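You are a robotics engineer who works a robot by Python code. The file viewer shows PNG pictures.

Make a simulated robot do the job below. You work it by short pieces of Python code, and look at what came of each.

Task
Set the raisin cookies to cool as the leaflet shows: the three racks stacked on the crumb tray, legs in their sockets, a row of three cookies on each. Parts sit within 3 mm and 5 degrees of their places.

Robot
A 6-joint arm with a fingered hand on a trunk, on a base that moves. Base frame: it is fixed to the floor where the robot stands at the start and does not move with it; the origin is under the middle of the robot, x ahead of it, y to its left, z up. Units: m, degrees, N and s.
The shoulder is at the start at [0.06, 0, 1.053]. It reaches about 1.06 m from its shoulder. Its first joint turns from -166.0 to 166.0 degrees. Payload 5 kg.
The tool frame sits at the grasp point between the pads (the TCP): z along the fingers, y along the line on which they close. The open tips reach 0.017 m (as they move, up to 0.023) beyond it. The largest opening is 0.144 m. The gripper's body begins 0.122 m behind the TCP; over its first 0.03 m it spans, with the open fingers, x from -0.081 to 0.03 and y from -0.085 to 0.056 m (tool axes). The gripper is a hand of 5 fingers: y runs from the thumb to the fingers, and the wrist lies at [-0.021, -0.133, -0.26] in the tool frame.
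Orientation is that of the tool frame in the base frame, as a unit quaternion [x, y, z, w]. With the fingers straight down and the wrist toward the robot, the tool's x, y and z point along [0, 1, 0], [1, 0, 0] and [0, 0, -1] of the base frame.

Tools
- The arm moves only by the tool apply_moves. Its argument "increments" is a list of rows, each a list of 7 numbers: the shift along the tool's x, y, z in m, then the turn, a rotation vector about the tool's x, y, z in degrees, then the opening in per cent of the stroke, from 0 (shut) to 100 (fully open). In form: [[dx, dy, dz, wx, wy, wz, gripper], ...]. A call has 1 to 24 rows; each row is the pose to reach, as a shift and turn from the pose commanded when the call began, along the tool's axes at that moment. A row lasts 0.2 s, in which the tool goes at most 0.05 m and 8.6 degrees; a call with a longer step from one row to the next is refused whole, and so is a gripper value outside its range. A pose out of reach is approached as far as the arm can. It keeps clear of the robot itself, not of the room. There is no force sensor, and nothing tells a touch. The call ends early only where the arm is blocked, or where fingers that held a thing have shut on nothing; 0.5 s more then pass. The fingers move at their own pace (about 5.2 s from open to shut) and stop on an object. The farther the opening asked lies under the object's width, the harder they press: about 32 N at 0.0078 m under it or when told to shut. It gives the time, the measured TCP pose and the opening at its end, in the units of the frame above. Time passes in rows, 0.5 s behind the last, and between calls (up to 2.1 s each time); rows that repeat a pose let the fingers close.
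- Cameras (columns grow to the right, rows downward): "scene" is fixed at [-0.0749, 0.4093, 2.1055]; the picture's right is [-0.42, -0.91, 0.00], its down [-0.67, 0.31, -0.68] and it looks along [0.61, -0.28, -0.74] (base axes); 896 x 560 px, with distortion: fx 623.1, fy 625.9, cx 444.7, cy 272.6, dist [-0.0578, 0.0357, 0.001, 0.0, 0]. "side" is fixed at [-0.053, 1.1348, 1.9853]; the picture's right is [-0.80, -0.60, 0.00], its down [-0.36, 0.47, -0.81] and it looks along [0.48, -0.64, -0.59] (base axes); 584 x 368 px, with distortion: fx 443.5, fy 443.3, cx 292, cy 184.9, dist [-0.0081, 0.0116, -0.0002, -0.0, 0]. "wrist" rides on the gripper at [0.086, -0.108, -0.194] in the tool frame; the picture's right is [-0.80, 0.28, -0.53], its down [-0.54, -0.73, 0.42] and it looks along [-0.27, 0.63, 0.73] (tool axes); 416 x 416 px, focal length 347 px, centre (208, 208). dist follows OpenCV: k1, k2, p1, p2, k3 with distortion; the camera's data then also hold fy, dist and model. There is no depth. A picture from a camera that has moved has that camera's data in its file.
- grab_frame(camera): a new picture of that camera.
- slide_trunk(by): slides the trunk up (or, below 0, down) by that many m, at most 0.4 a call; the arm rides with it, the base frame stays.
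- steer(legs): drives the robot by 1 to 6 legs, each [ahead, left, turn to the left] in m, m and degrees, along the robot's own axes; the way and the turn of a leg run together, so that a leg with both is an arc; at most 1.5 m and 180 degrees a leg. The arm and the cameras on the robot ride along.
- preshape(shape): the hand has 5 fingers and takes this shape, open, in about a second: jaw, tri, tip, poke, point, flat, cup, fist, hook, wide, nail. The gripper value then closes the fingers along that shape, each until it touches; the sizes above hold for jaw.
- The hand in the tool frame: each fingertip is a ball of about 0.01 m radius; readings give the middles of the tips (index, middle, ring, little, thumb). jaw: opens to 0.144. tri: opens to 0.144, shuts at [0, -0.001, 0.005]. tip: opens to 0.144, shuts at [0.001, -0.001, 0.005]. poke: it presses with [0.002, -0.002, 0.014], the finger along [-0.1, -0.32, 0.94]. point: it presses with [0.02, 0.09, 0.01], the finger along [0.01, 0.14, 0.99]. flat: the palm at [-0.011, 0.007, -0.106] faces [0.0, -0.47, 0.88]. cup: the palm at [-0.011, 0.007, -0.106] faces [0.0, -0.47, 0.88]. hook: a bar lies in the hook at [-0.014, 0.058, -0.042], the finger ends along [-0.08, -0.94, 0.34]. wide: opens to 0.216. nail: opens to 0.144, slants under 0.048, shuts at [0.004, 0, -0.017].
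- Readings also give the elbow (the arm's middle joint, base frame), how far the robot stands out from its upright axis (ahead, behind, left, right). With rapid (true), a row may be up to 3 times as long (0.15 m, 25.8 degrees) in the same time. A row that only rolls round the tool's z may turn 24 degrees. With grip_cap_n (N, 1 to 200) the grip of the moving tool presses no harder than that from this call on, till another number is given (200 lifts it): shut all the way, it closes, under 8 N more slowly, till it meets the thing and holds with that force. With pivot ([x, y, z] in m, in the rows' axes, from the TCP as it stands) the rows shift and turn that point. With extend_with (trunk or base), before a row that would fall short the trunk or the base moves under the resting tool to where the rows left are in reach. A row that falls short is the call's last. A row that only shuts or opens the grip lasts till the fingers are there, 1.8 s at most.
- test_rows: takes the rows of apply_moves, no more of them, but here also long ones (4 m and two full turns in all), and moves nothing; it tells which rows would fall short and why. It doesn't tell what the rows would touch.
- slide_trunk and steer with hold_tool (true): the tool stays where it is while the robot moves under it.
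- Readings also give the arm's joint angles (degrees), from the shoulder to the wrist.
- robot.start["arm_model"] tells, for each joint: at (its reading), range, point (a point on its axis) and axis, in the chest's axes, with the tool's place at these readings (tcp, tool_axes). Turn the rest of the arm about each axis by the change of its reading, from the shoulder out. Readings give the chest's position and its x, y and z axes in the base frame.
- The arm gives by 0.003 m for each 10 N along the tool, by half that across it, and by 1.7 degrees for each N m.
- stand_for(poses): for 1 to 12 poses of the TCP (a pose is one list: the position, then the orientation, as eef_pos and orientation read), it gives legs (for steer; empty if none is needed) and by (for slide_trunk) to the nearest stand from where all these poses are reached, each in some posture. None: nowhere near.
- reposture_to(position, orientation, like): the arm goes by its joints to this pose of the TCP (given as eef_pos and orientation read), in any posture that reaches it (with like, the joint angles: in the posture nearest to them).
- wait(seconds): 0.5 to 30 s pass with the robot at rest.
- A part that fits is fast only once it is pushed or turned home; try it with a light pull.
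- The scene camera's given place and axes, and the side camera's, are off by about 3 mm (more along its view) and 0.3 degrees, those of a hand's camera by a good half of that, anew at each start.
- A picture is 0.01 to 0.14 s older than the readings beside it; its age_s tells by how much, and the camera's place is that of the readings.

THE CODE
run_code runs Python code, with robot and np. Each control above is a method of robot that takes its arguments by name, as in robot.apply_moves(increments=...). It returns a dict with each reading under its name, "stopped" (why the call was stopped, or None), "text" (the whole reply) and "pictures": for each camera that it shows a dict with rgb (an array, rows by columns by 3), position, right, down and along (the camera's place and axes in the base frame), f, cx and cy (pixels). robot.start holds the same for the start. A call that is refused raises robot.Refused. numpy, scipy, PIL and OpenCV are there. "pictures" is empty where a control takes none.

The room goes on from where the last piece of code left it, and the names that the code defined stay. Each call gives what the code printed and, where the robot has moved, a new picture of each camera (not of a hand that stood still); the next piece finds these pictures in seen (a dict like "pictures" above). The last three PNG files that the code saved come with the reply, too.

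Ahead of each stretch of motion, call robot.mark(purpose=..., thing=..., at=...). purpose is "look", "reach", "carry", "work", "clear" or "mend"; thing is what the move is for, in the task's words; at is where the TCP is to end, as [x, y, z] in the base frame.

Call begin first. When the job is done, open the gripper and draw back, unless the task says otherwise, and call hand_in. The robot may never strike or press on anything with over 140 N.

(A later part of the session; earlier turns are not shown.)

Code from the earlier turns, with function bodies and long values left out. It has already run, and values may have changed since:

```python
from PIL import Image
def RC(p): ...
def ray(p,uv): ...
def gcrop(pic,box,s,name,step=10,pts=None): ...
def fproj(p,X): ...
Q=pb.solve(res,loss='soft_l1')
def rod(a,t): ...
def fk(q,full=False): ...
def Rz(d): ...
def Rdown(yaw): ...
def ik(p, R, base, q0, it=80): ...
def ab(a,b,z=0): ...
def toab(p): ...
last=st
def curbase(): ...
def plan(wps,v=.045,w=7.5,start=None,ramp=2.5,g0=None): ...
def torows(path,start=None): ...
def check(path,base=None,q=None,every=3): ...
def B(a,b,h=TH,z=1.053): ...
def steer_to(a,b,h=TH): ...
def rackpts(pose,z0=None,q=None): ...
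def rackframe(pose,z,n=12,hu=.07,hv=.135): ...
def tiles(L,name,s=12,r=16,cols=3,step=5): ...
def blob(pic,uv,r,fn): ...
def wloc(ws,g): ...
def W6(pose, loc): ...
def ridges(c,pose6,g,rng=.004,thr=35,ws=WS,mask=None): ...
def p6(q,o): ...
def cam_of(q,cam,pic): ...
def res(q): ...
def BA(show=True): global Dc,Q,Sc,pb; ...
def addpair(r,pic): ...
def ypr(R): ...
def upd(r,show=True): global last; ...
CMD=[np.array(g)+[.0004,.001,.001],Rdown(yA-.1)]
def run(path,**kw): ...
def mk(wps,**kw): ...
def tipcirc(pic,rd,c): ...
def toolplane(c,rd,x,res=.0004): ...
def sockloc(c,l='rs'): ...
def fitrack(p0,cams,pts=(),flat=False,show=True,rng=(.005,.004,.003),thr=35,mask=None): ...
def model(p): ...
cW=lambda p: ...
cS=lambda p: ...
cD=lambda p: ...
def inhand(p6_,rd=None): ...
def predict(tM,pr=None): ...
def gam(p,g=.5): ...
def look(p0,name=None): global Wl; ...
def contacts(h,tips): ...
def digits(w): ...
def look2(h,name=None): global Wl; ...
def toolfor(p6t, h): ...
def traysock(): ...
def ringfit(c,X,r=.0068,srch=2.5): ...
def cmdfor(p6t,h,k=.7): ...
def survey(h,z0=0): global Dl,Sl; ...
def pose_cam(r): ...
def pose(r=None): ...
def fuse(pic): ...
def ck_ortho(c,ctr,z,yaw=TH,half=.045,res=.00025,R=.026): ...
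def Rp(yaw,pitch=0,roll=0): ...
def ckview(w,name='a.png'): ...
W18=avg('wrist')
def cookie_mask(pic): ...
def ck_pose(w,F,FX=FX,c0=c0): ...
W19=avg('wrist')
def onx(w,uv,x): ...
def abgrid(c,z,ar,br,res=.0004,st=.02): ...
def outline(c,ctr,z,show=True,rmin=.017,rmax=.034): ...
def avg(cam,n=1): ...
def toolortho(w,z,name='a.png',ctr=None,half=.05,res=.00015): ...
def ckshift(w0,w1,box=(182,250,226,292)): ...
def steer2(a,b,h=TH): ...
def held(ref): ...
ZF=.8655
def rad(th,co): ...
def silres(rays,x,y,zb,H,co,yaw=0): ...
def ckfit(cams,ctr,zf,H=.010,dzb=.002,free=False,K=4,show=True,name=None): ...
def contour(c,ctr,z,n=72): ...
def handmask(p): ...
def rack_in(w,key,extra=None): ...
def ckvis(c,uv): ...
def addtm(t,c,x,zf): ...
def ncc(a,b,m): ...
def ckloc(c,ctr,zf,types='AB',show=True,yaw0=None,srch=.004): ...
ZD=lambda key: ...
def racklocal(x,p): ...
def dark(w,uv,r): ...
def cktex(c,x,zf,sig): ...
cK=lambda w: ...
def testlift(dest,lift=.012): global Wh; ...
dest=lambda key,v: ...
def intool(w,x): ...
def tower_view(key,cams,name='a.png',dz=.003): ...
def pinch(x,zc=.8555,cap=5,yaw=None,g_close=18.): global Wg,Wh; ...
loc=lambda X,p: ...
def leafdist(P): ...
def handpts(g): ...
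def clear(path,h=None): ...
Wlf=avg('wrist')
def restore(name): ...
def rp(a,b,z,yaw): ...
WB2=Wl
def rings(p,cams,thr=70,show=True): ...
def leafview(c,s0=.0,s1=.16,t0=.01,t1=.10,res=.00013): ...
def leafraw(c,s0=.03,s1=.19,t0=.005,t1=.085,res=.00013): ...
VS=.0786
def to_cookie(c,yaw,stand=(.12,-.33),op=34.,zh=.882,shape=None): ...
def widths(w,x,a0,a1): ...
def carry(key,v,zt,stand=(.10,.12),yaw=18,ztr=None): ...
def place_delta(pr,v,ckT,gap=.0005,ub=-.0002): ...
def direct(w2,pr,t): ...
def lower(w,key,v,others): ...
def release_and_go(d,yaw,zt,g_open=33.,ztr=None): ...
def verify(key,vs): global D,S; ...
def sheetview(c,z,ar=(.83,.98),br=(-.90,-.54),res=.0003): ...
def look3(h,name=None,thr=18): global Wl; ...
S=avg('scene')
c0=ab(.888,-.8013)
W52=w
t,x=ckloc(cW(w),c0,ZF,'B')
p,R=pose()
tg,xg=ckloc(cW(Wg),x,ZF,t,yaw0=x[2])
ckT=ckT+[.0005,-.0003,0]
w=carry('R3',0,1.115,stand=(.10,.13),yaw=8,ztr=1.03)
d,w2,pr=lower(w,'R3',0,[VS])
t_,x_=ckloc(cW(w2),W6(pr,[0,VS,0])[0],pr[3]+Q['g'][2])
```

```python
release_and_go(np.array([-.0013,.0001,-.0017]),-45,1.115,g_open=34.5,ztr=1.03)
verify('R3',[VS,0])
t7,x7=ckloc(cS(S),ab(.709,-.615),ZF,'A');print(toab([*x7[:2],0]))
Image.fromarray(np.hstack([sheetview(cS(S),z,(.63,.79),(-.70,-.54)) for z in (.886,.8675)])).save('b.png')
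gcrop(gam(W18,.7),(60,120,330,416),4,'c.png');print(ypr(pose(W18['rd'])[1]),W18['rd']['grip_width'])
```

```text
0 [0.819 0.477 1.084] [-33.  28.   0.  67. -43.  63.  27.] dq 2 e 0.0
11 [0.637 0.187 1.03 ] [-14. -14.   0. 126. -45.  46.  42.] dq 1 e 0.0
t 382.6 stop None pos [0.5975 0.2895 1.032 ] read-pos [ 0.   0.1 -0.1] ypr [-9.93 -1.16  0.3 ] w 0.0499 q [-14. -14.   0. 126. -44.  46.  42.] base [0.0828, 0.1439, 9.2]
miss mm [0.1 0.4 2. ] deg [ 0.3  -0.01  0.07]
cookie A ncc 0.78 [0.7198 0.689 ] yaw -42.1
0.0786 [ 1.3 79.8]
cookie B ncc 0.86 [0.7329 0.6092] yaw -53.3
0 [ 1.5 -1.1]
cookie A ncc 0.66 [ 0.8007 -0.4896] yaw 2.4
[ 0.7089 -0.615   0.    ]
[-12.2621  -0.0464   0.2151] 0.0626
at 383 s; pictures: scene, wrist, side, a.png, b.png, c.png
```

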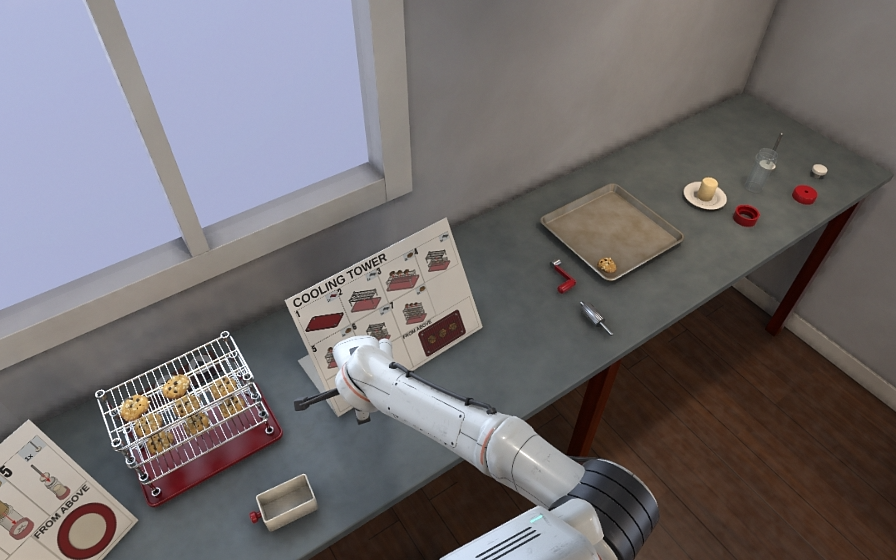

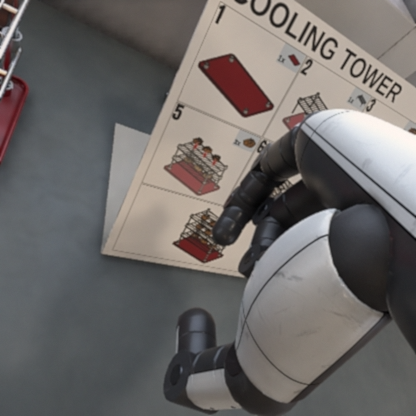

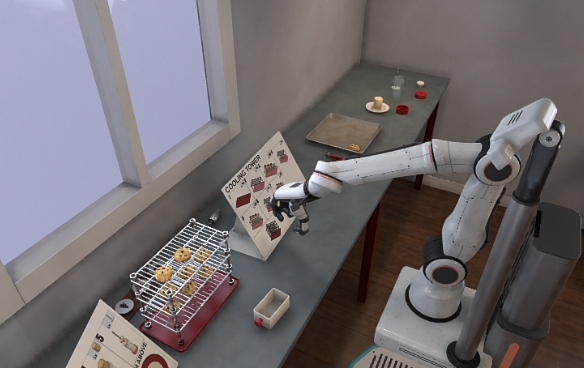

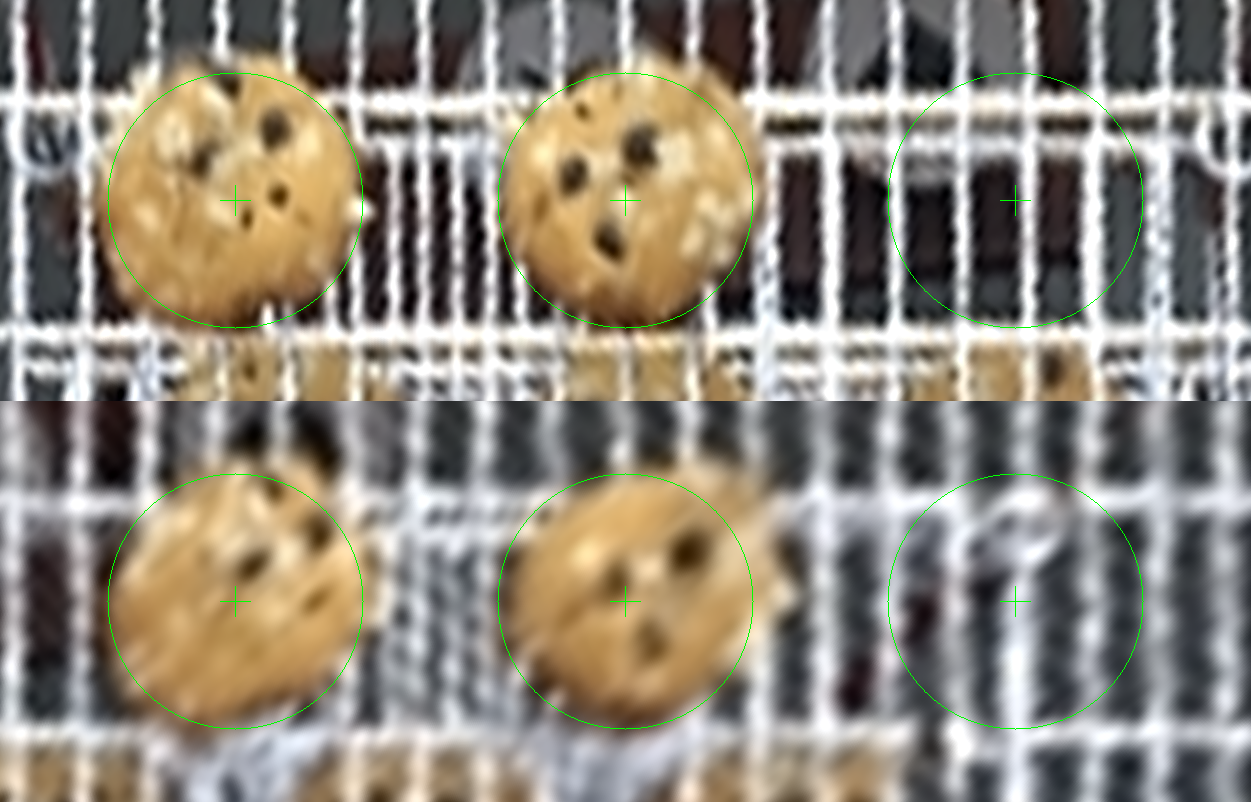

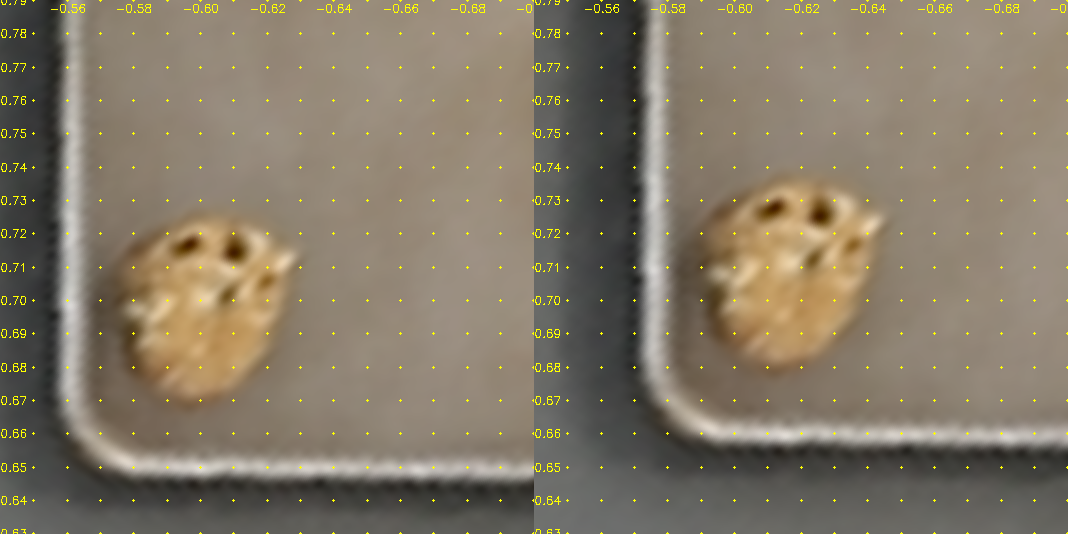

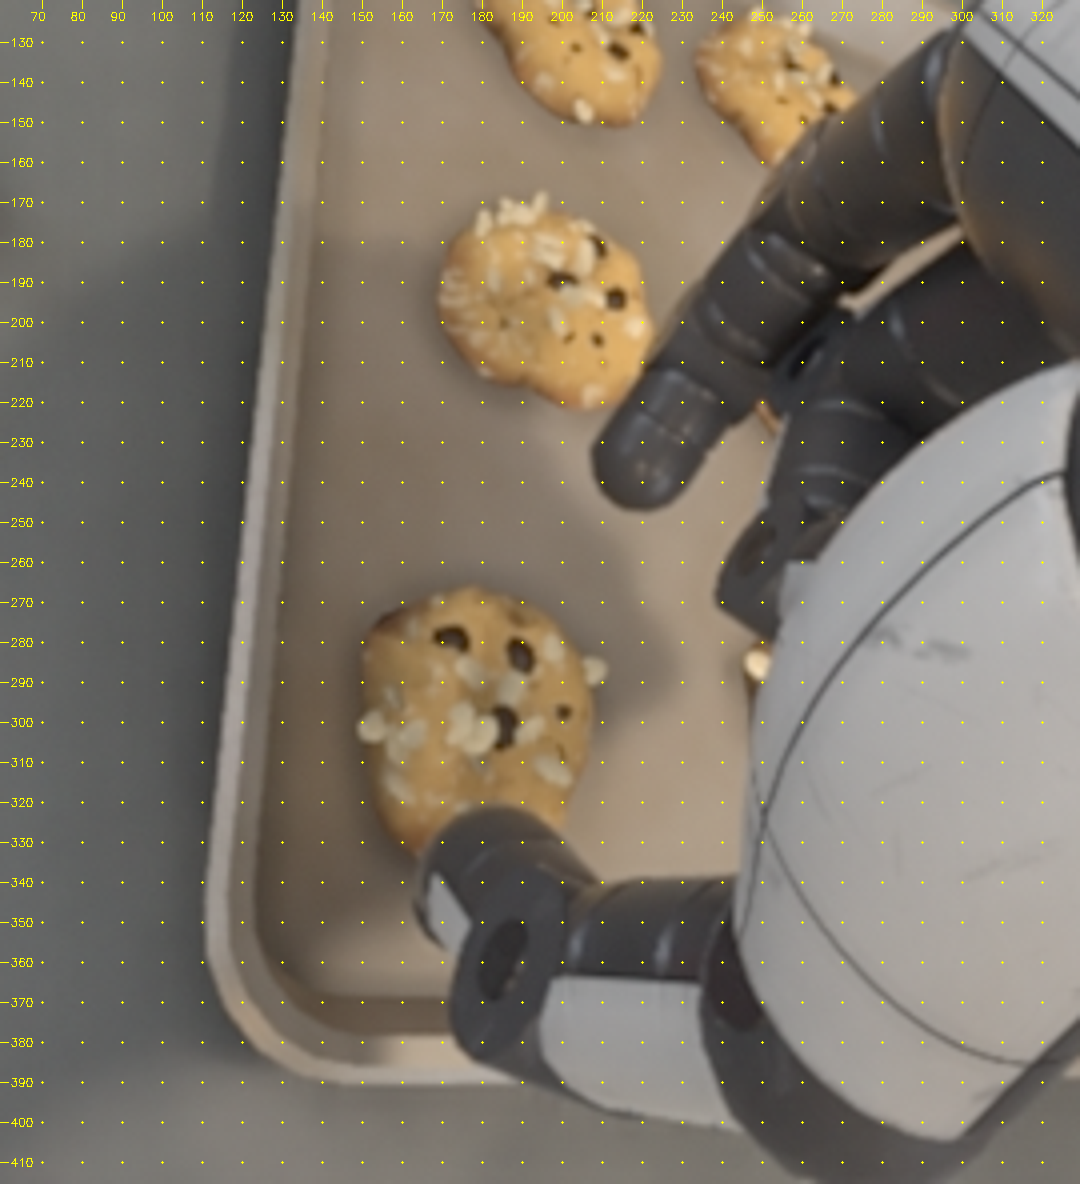

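```python
def toolpt(w,uv,x0):
    p,R=pose(w['rd']);C,d=ray(cW(w),uv);C=R.T@(C-p);d=R.T@d[0];return ((C+d*(x0-C[0])/d[0])*1e3).round(1)
for x0 in (.010,.014):
    print(x0,'42%: IP',toolpt(W18,(186,359),x0),'outer',toolpt(W18,(173,375),x0),'| 34%: IP',toolpt(W52,(172,378),x0+.001),toolpt(W52,(164,392),x0+.001))
print(W18['rd']['fingertips'][::4])
Image.fromarray(np.hstack([sheetview(cW(ww),.886,(.63,.79),(-.70,-.54)) for ww in (W18,W19)])).save('b.png')
p_,R_=pose(W18['rd']);gcrop(gam(W18,.6),(130,280,280,416),7,'a.png',pts=fproj(cW(W18),[p_+R_@np.array([0,y,z]) for y,z in ((-.0411,-.0027),(-.05,-.0027),(-.06,-.0027),(-.05,-.02),(-.06,-.02),(-.07,-.02))]));
```

```text
0.01 42%: IP [ 10.  -59.1 -34. ] outer [ 10.  -66.1 -25.5] | 34%: IP [ 11.  -68.2 -27.7] [ 11.  -74.4 -24.1]
0.014 42%: IP [ 14.  -61.7 -42.4] outer [ 14.  -68.3 -34.4] | 34%: IP [ 15.  -70.4 -36.5] [ 15.  -76.2 -33.1]
[[0.0002, 0.0391, -0.004], [-0.0003, -0.0411, -0.0027]]
at 383 s; pictures: b.png, a.png
```

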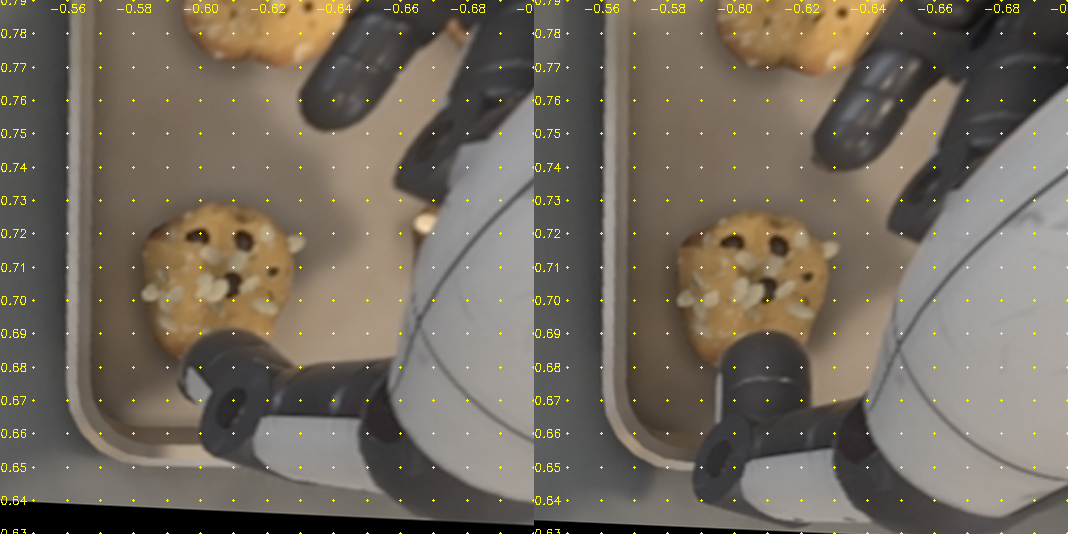

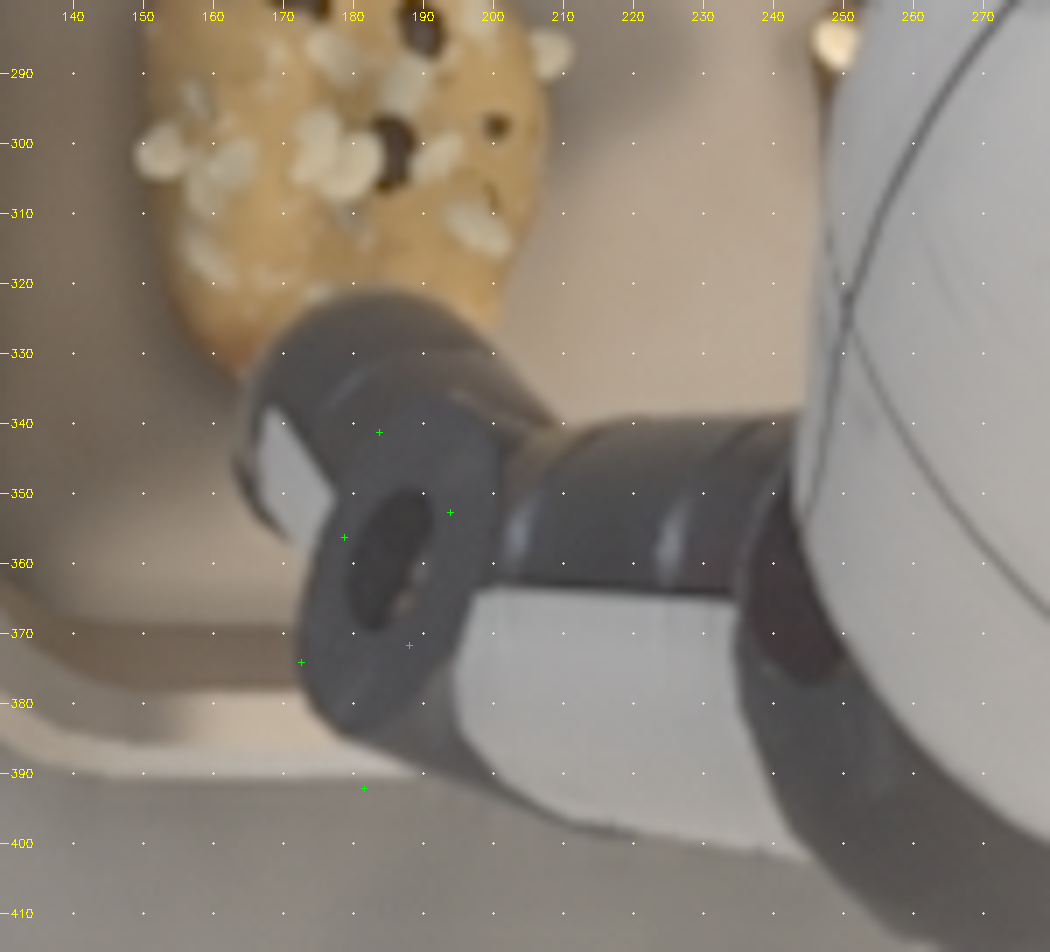

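```python
c0=ab(.709,-.6148);R_=Rp(-35.5,-1.2)
w=to_cookie(c0+R_[:,0]*.0028+R_[:,1]*.002+[.001,.0003,0],-35.5,stand=(.10,-.30),op=43.,zh=.902);W55=w
ckloc(cW(w),c0,ZF,'B');t,x=ckloc(cW(w),c0,ZF,'A')
p,R=pose();tips=p+np.array(last['fingertips'])@R.T;print('cookie in tool',(R.T@(np.r_[x[:2],p[2]]-p)*1e3).round(1),'thumb',toab(tips[4]),'index',toab(tips[0]))
gcrop(gam(w,.75),(60,170,330,416),4,'b.png');
```

```text
t 385.0 stop None pos [ 0.6668 -0.1363  1.0317] read-pos [-0.2  1.3  0.1] ypr [-9.78 -1.03  0.26] w 0.0499 q [-14. -14.   0. 126. -44.  46.  42.] base [0.1448, -0.285, 9.4]
0 [ 0.639 -0.261  1.029] [-12. -14.   0. 126. -43.  45.  40.] dq 3 e 0.0
10 [ 0.711 -0.616  0.902] [ 27.  18.   0. 110. -41.  22.  42.] dq 2 e 0.0
t 387.7 stop None pos [ 0.8033 -0.4883  0.9012] read-pos [-0.3  0.2 -0.6] ypr [-35.43  -1.24   0.21] w 0.061 q [ 28.  18.   0. 110. -40.  22.  42.] base [0.1482, -0.2805, 9.5]
miss mm [ 0.4  2.4 -0.8] deg [ 0.14 -0.16  0.08]
[[0.0, 0.0409, -0.0032], [-0.0005, -0.0415, -0.0052]]
cookie B ncc 0.86 [ 0.802  -0.4883] yaw 179.6
cookie A ncc 0.87 [ 0.8016 -0.4887] yaw 2.2
cookie in tool [-1.3 -1.1 -0. ] thumb [ 0.6819 -0.5852  0.9054] index [ 0.7406 -0.643   0.9052]
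at 388 s; pictures: scene, wrist, side, b.png
```

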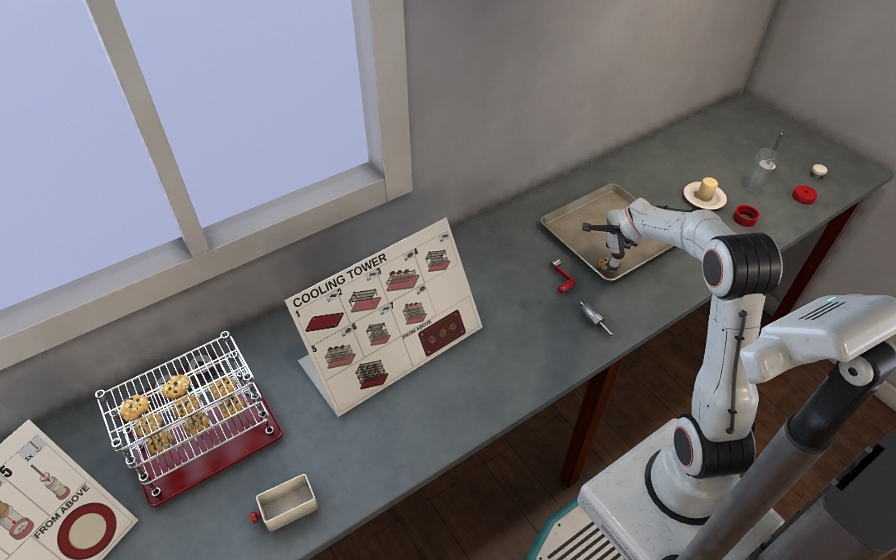

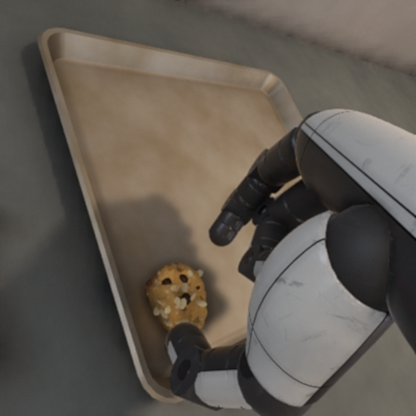

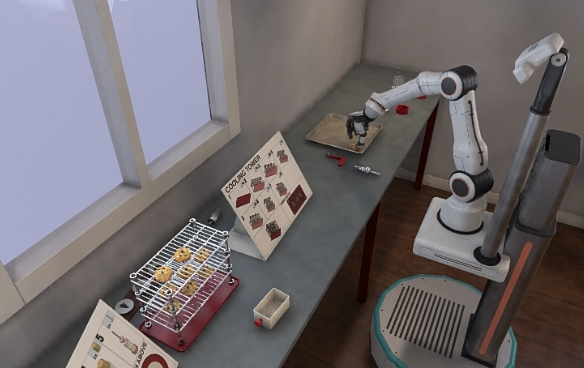

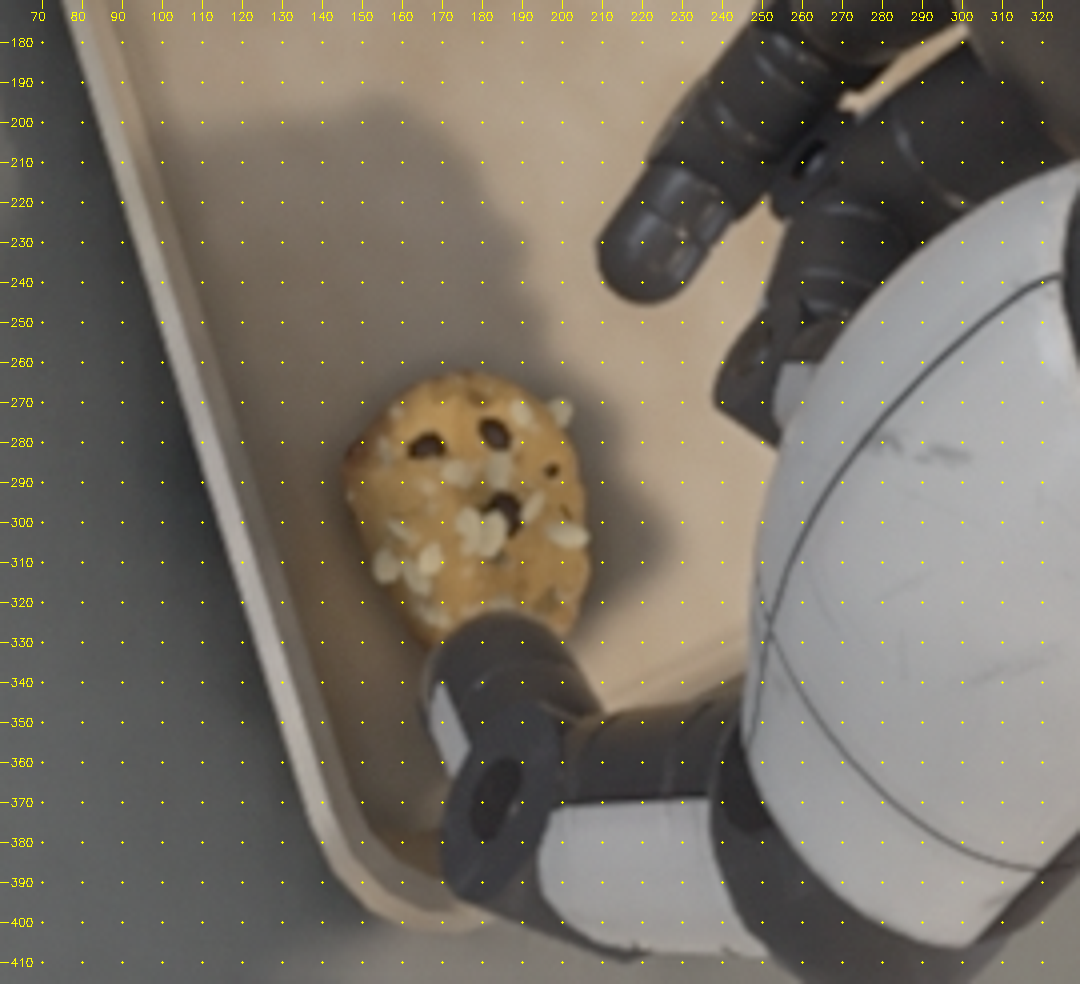

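```python
g1=CMD[0]+ab(.683,-.588,.8772)-tips[4];dirp=ab(np.cos(np.radians(-52)),np.sin(np.radians(-52)),0);g2=g1+dirp*.048
robot.mark(purpose='work',thing='raisin cookie',at=g2.tolist())
Rg=CMD[1];path=[(g1+[0,0,dz],Rg,43.) for dz in (.021,.011,.003,0)]+[(g1+dirp*s,Rg,43.) for s in (.004,.011,.020,.029,.038,.045,.048)]
run(path)
w=avg('wrist');W56=w;p,R=pose();tips=p+np.array(last['fingertips'])@R.T;print('thumb',toab(tips[4]),'index',toab(tips[0]))
t,x=ckloc(cW(w),ab(.739,-.641),ZF,srch=.008);print(toab([*x[:2],0]),'cookie in tool',(R.T@(np.r_[x[:2],p[2]]-p)*1e3).round(1))
gcrop(gam(w,.75),(60,170,330,416),4,'b.png');
```

```text
t 390.1 stop None pos [ 0.8398 -0.524   0.8743] read-pos [-1.   0.4  0.3] ypr [-35.51  -0.98   0.12] w 0.0619 q [ 30.  26.   0. 101. -37.  20.  37.] base [0.1482, -0.2805, 9.5]
miss mm [-0.1  1.7  0.5] deg [ 0.22  0.11 -0.01]
thumb [ 0.7113 -0.6254  0.878 ] index [ 0.7706 -0.6843  0.8782]
cookie B ncc 0.89 [ 0.8388 -0.5079] yaw -151.9
[ 0.7435 -0.6394  0.    ] cookie in tool [ 12.6 -10.2  -0.1]
at 390 s; pictures: scene, wrist, side, b.png
```

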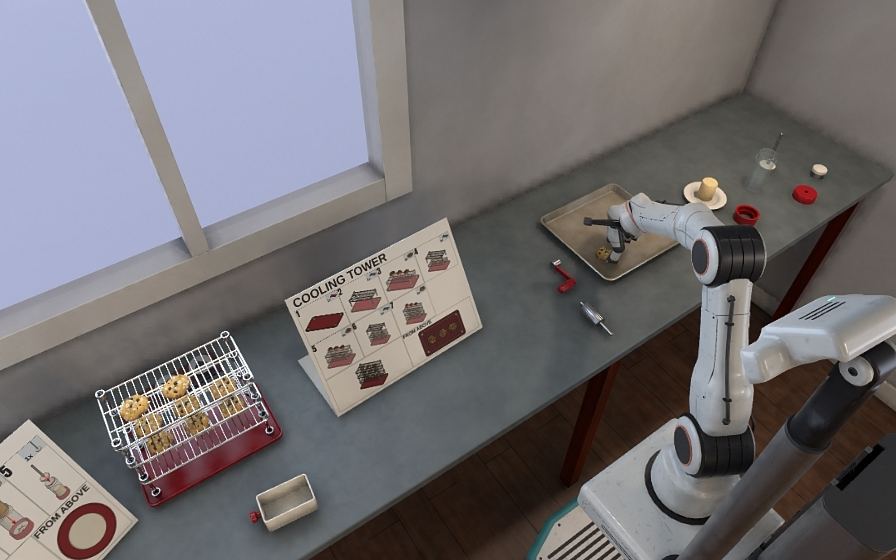

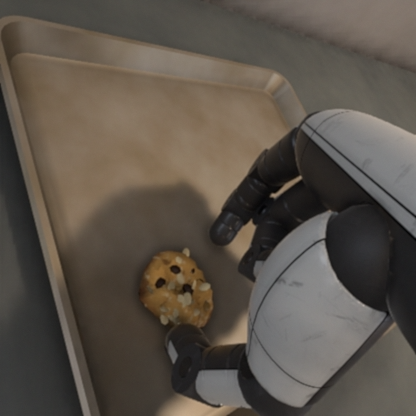

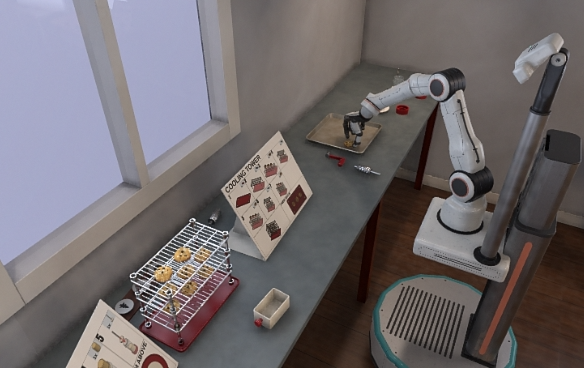

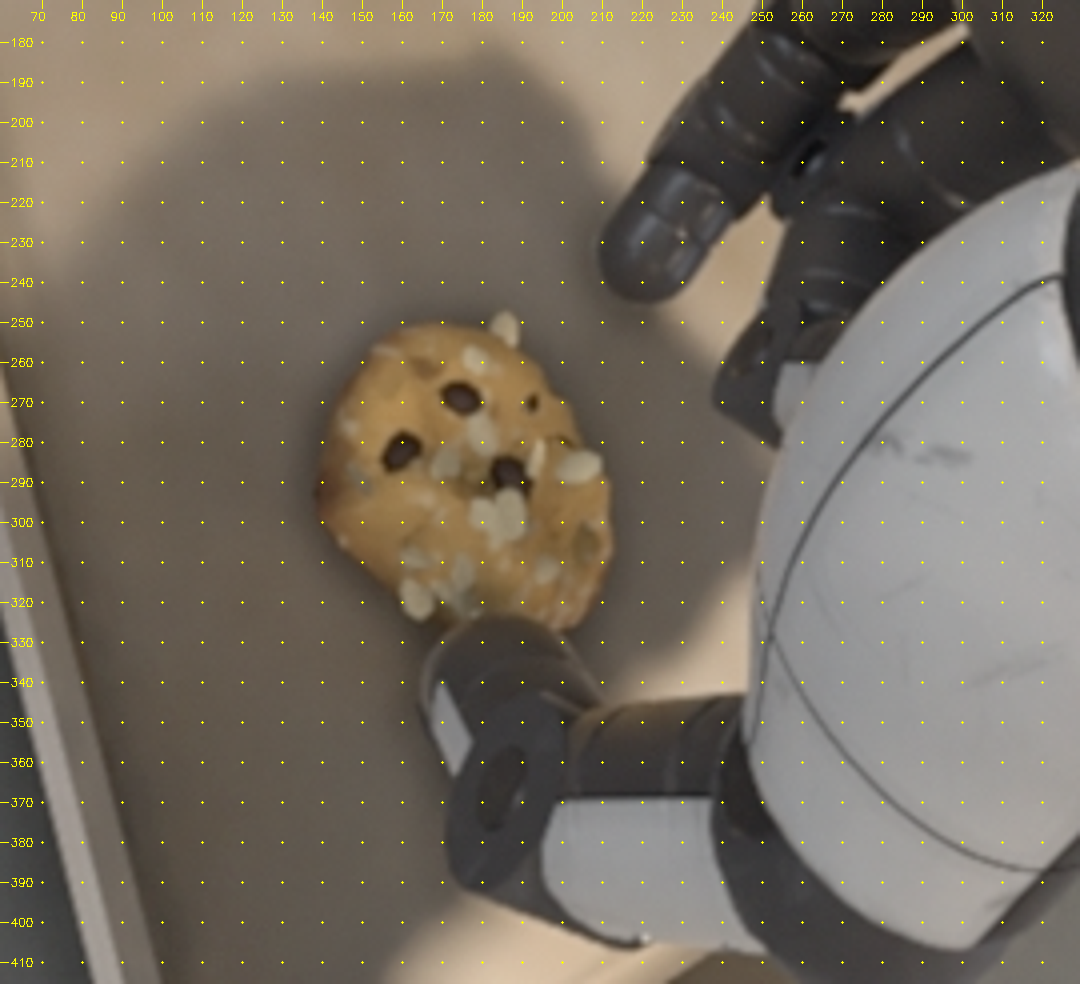

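```python
Rn=Rp(-51,-1.2);ms=.6*(pose()[0]-CMD[0]);hh=np.r_[x[:2],.874]-Rn[:,0]*.0033-ms*[1,1,0]
robot.mark(purpose='reach',thing='raisin cookie',at=[float(hh[0]),float(hh[1]),.858])
mid=CMD[0]+(hh-CMD[0])*.4-R[:,1]*.002
path=[(mid,Rp(-41,-1.2),43.),(CMD[0]+(hh-CMD[0])*.82,Rp(-47.5,-1.2),39.),(hh,Rn,34.)]
print([np.linalg.norm((p_+R_@[0,-.0415,0])[:2]-x[:2]).round(4) for p_,R_,_ in path])
run(path);print(last['fingertips'][::4])
w=avg('wrist');t,x=ckloc(cW(w),x,ZF,'B',yaw0=x[2]);p,R=pose();print('off',(x[:2]-(p+R[:,0]*.0028)[:2])*1e3)
```

```text
[np.float64(0.0371), np.float64(0.0389), np.float64(0.0408)]
t 391.9 stop None pos [ 0.836  -0.5093  0.8728] read-pos [-0.2 -0.6  0.2] ypr [-50.96  -1.27  -0.11] w 0.0526 q [ 24.  27.   0. 101. -58.  33.  67.] base [0.1482, -0.2805, 9.5]
miss mm [-0.3  1.7 -1.2] deg [-0.12  0.05  0.04]
[[0.0007, 0.0344, -0.0114], [0.0017, -0.0358, -0.0126]]
cookie B ncc 0.83 [ 0.8392 -0.5076] yaw -151.5
off [ 1.0201 -0.067 ]
at 392 s; pictures: scene, wrist, side
```

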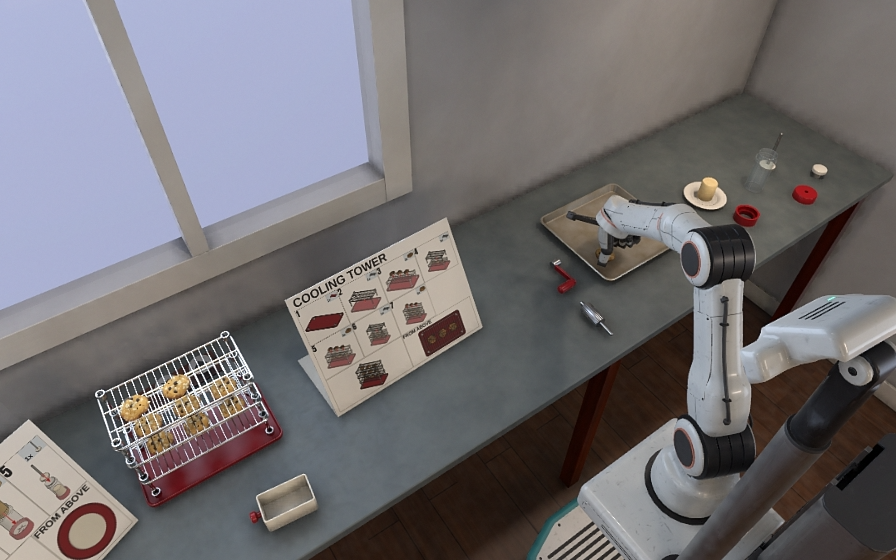

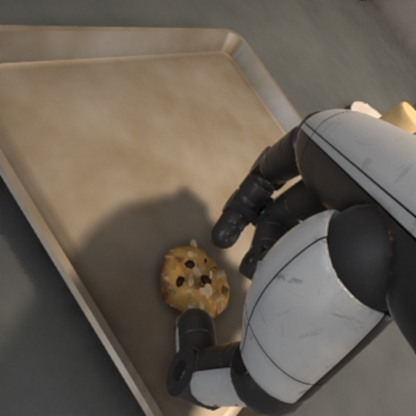

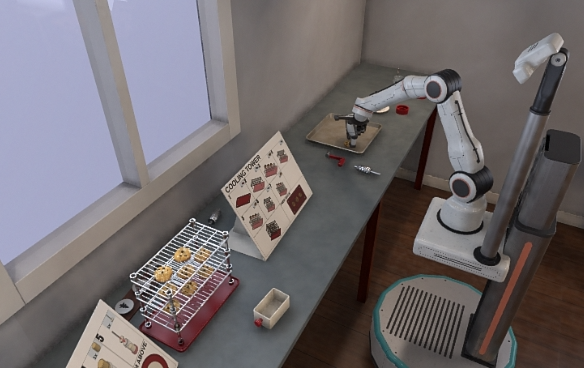

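```python
print(last['grip_width'],last['fingertips'][::4])
g=CMD[0]+[0,0,0];g[:2]+=(x[:2]-(p+R[:,0]*.0034)[:2])+[-.0006,.0008];g[2]=.8555;Rn=CMD[1]
path=[(g+[0,0,dz],Rn,32.) for dz in (.016,.012,.007,.002,0,0)]+[(g,Rn,18.)]*3
run(path,grip_cap_n=5);p,R=pose();print('tips z',(p+np.array(last['fingertips'])[[0,4]]@R.T)[:,2],last['fingertips'][::4])
Wg=avg('wrist')
tg,xg=ckloc(cW(Wg),x,ZF,t,yaw0=x[2]);ckT=intool(Wg,xg)
gcrop(gam(Wg,.75),(110,150,330,416),4,'b.png')
if abs(ckT[0]-.0035)<.002 and .037<last['grip_width']<.047 and ckT[2]<-.0063: dd=testlift(dest('R3',-VS))
```

```text
0.0526 [[0.0007, 0.0344, -0.0114], [0.0017, -0.0358, -0.0126]]
t 394.6 stop None pos [ 0.8345 -0.5096  0.8579] read-pos [-0.4 -0.9 -0. ] ypr [-51.01  -1.49   0.06] w 0.0408 q [ 24.  28.   0. 102. -61.  32.  71.] base [0.1482, -0.2805, 9.5]
miss mm [-1.8  1.1  2.4] deg [-0.19 -0.23 -0.01]
tips z [0.8762 0.8762] [[0.0019, 0.031, -0.0175], [0.0023, -0.0301, -0.0191]]
cookie B ncc 0.87 [ 0.8381 -0.5071] yaw -151.9
in tool [ 4.4  0.6 -7.3]
t 395.7 stop None pos [ 0.8345 -0.5092  0.8669] read-pos [ 0.3  0.6 -0.5] ypr [-50.96  -1.31  -0.14] w 0.04 q [ 24.  27.   0. 101. -59.  33.  68.] base [0.1482, -0.2805, 9.5]
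miss mm [-1.7  1.4 -0.6] deg [-0.17  0.04  0.04]
shift px [-0.2   0.05] rot -0.3 cc 0.989
at 396 s; pictures: scene, wrist, side, b.png, a.png
```

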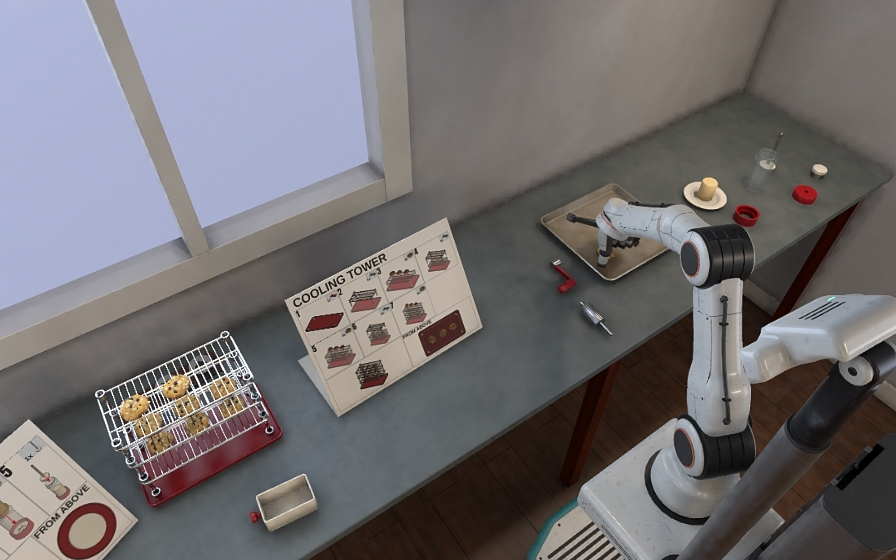

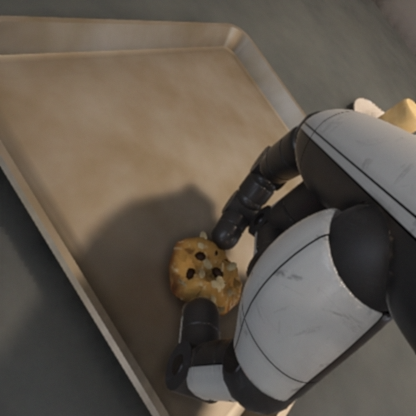

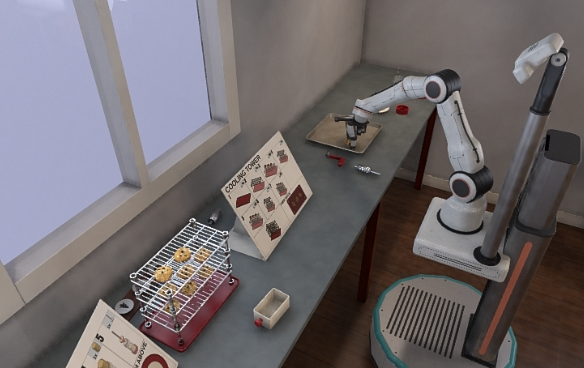

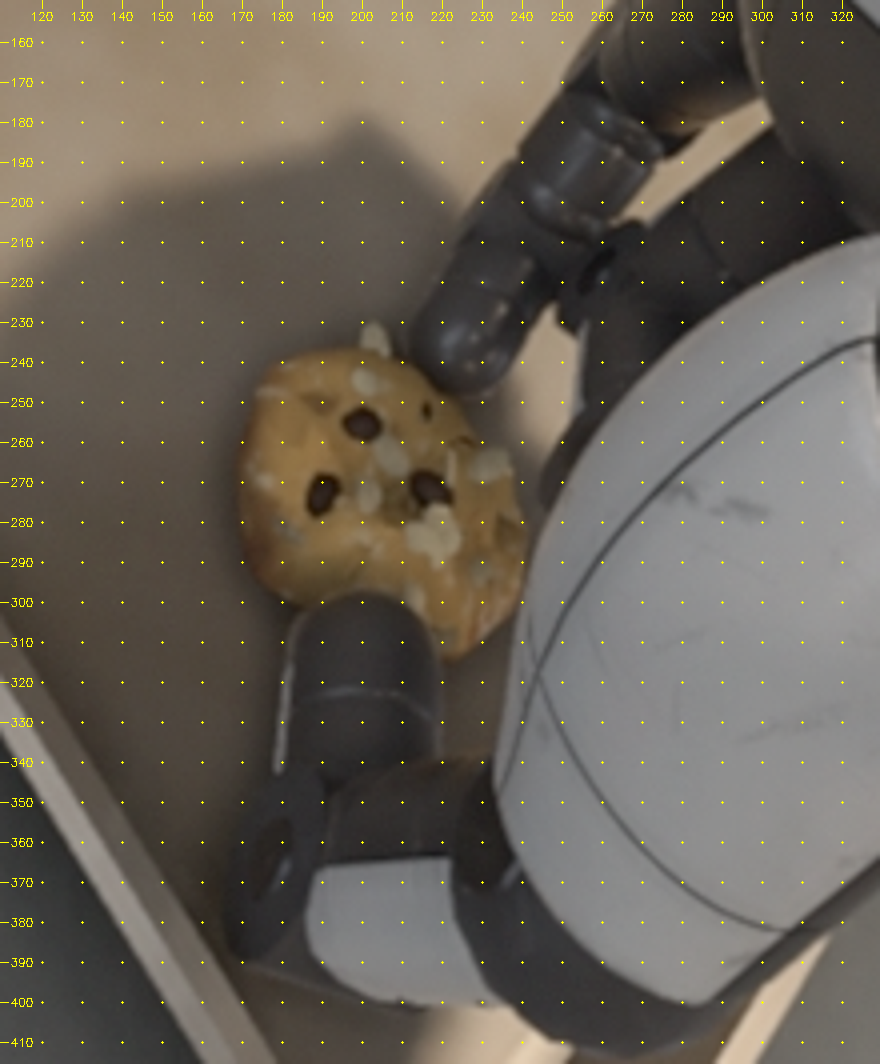

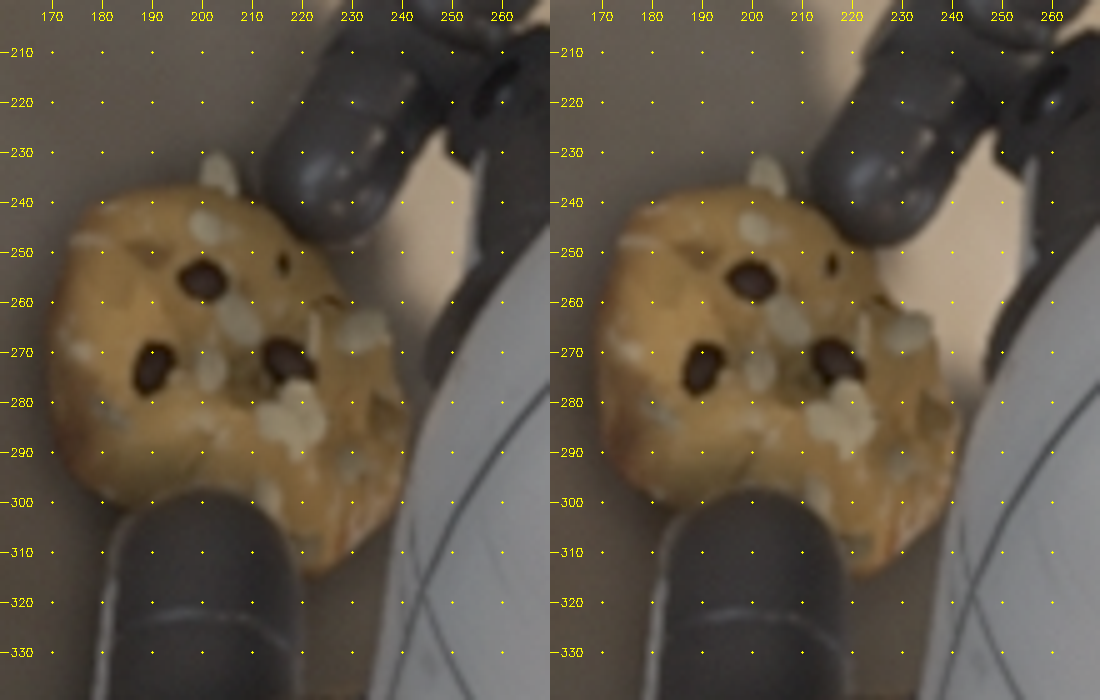

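```python
place_delta.__defaults__=(.0002,-.0009)
w=carry('R3',-VS,1.115,stand=(.10,.10),yaw=10,ztr=1.05)
d,w2,pr=lower(w,'R3',-VS,[VS,0]);direct(w2,pr,t)
t_,x_=ckloc(cW(w2),W6(pr,[0,0,0])[0],pr[3]+Q['g'][2]);print('middle cookie',racklocal(x_,pr));W57=w2;pr57=pr
```

```text
0 [ 0.741 -0.642  0.881] [ 25.  26.   0. 100. -56.  34.  64.] dq 4 e 0.0
14 [ 0.64 -0.21  1.05] [-12. -15.   0. 124. -23.  39.   9.] dq 1 e 0.0
t 399.8 stop None pos [ 0.6662 -0.0997  1.0502] read-pos [ 0.5  1.  -0.2] ypr [ 9.9  -1.39 -0.13] w 0.0383 q [-12. -15.   0. 124. -23.  39.  10.] base [0.1482, -0.2805, 9.5]
miss mm [0.1 1.8 0.2] deg [-0.1  -0.21 -0.11]
shift px [-2.42  1.07] rot 2.3 cc 0.866
t 402.4 stop None pos [0.6002 0.2964 1.0494] read-pos [0.4 0.6 0. ] ypr [ 9.91 -1.43 -0.15] w 0.0389 q [-12. -15.   0. 124. -23.  39.  10.] base [0.0788, 0.1139, 9.1]
shift px [-1.6  1.6] rot 1.0 cc 0.822
0 [0.643 0.204 1.055] [-14. -14.   0. 122. -25.  40.  12.] dq 2 e 0.0
10 [0.82  0.398 1.087] [-28.  24.   0.  74. -37.  58.  21.] dq 2 e 0.0
t 405.6 stop None pos [0.7414 0.5285 1.0874] read-pos [-0.7  0.6  0.7] ypr [ 9.97 -1.18  0.17] w 0.0387 q [-28.  24.   0.  74. -37.  58.  22.] base [0.0788, 0.1139, 9.1]
miss mm [-1.7  0.7  0.8] deg [ 0.16  0.05 -0.02]
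shift px [-2.    2.21] rot 1.1 cc 0.804
pose [0.7294 0.6093 1.0117] deg [9.22 0.   0.  ] n [63] med 0.07 pts [] sd [0.0002 0.0001 0.0007 0.0002 0.0009 0.001 ]
delta mm [  0.   -1.4 -16.2] miss [-1.7  0.7  0.8]
t 406.7 stop None pos [0.7412 0.5286 1.0721] read-pos [ 0.3  0.1 -0.1] ypr [10.02 -1.18  0.24] w 0.0388 q [-28.  24.   0.  76. -37.  56.  23.] base [0.0788, 0.1139, 9.1]
miss mm [-1.3  1.9  1.6] deg [0.23 0.06 0.02]
shift px [-1.29  2.02] rot 0.7 cc 0.829
pose [0.7294 0.61   1.0111] deg [9.24 0.01 0.01] n [60] med 0.14 pts [] sd [0.0002 0.0001 0.0007 0.0002 0.001  0.001 ]
delta mm [ 0.2 -0.7 -1.5] miss [-1.3  1.9  1.6]
cookie B ncc 0.87 [0.7393 0.5329] yaw -90.1
direct [ -2.6 -77.6]
cookie B ncc 0.85 [0.7314 0.609 ] yaw -53.1
middle cookie [ 1.8 -1.3]
at 407 s; pictures: scene, wrist, side
```

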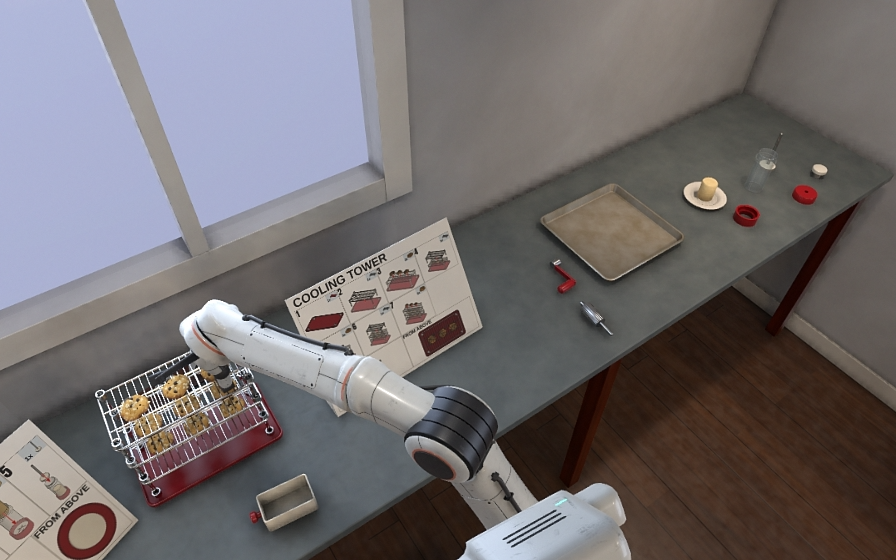

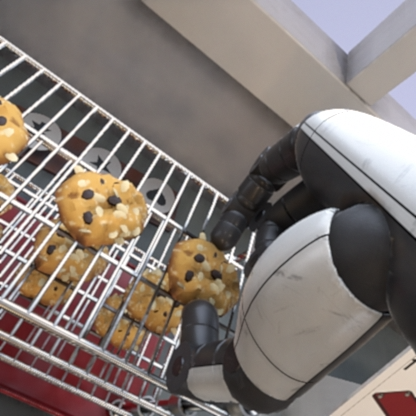

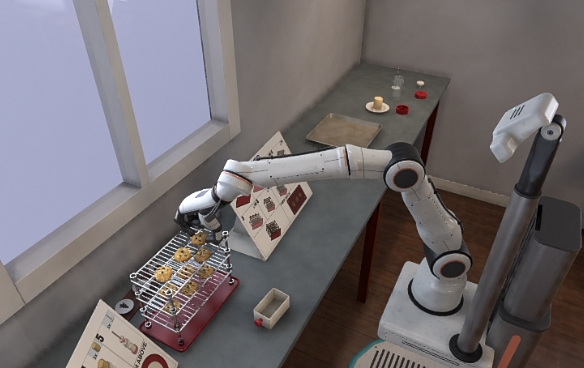

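```python
ims=[]
for ww in (Wlf,WB2):
    im=leafraw(cW(ww),.062,.16,.028,.06,.00008);ims.append((255*np.clip(im/150,0,1)**.8).astype(np.uint8))
Image.fromarray(np.vstack(ims)).save('a.png')
```

```text
at 407 s; pictures: a.png
```

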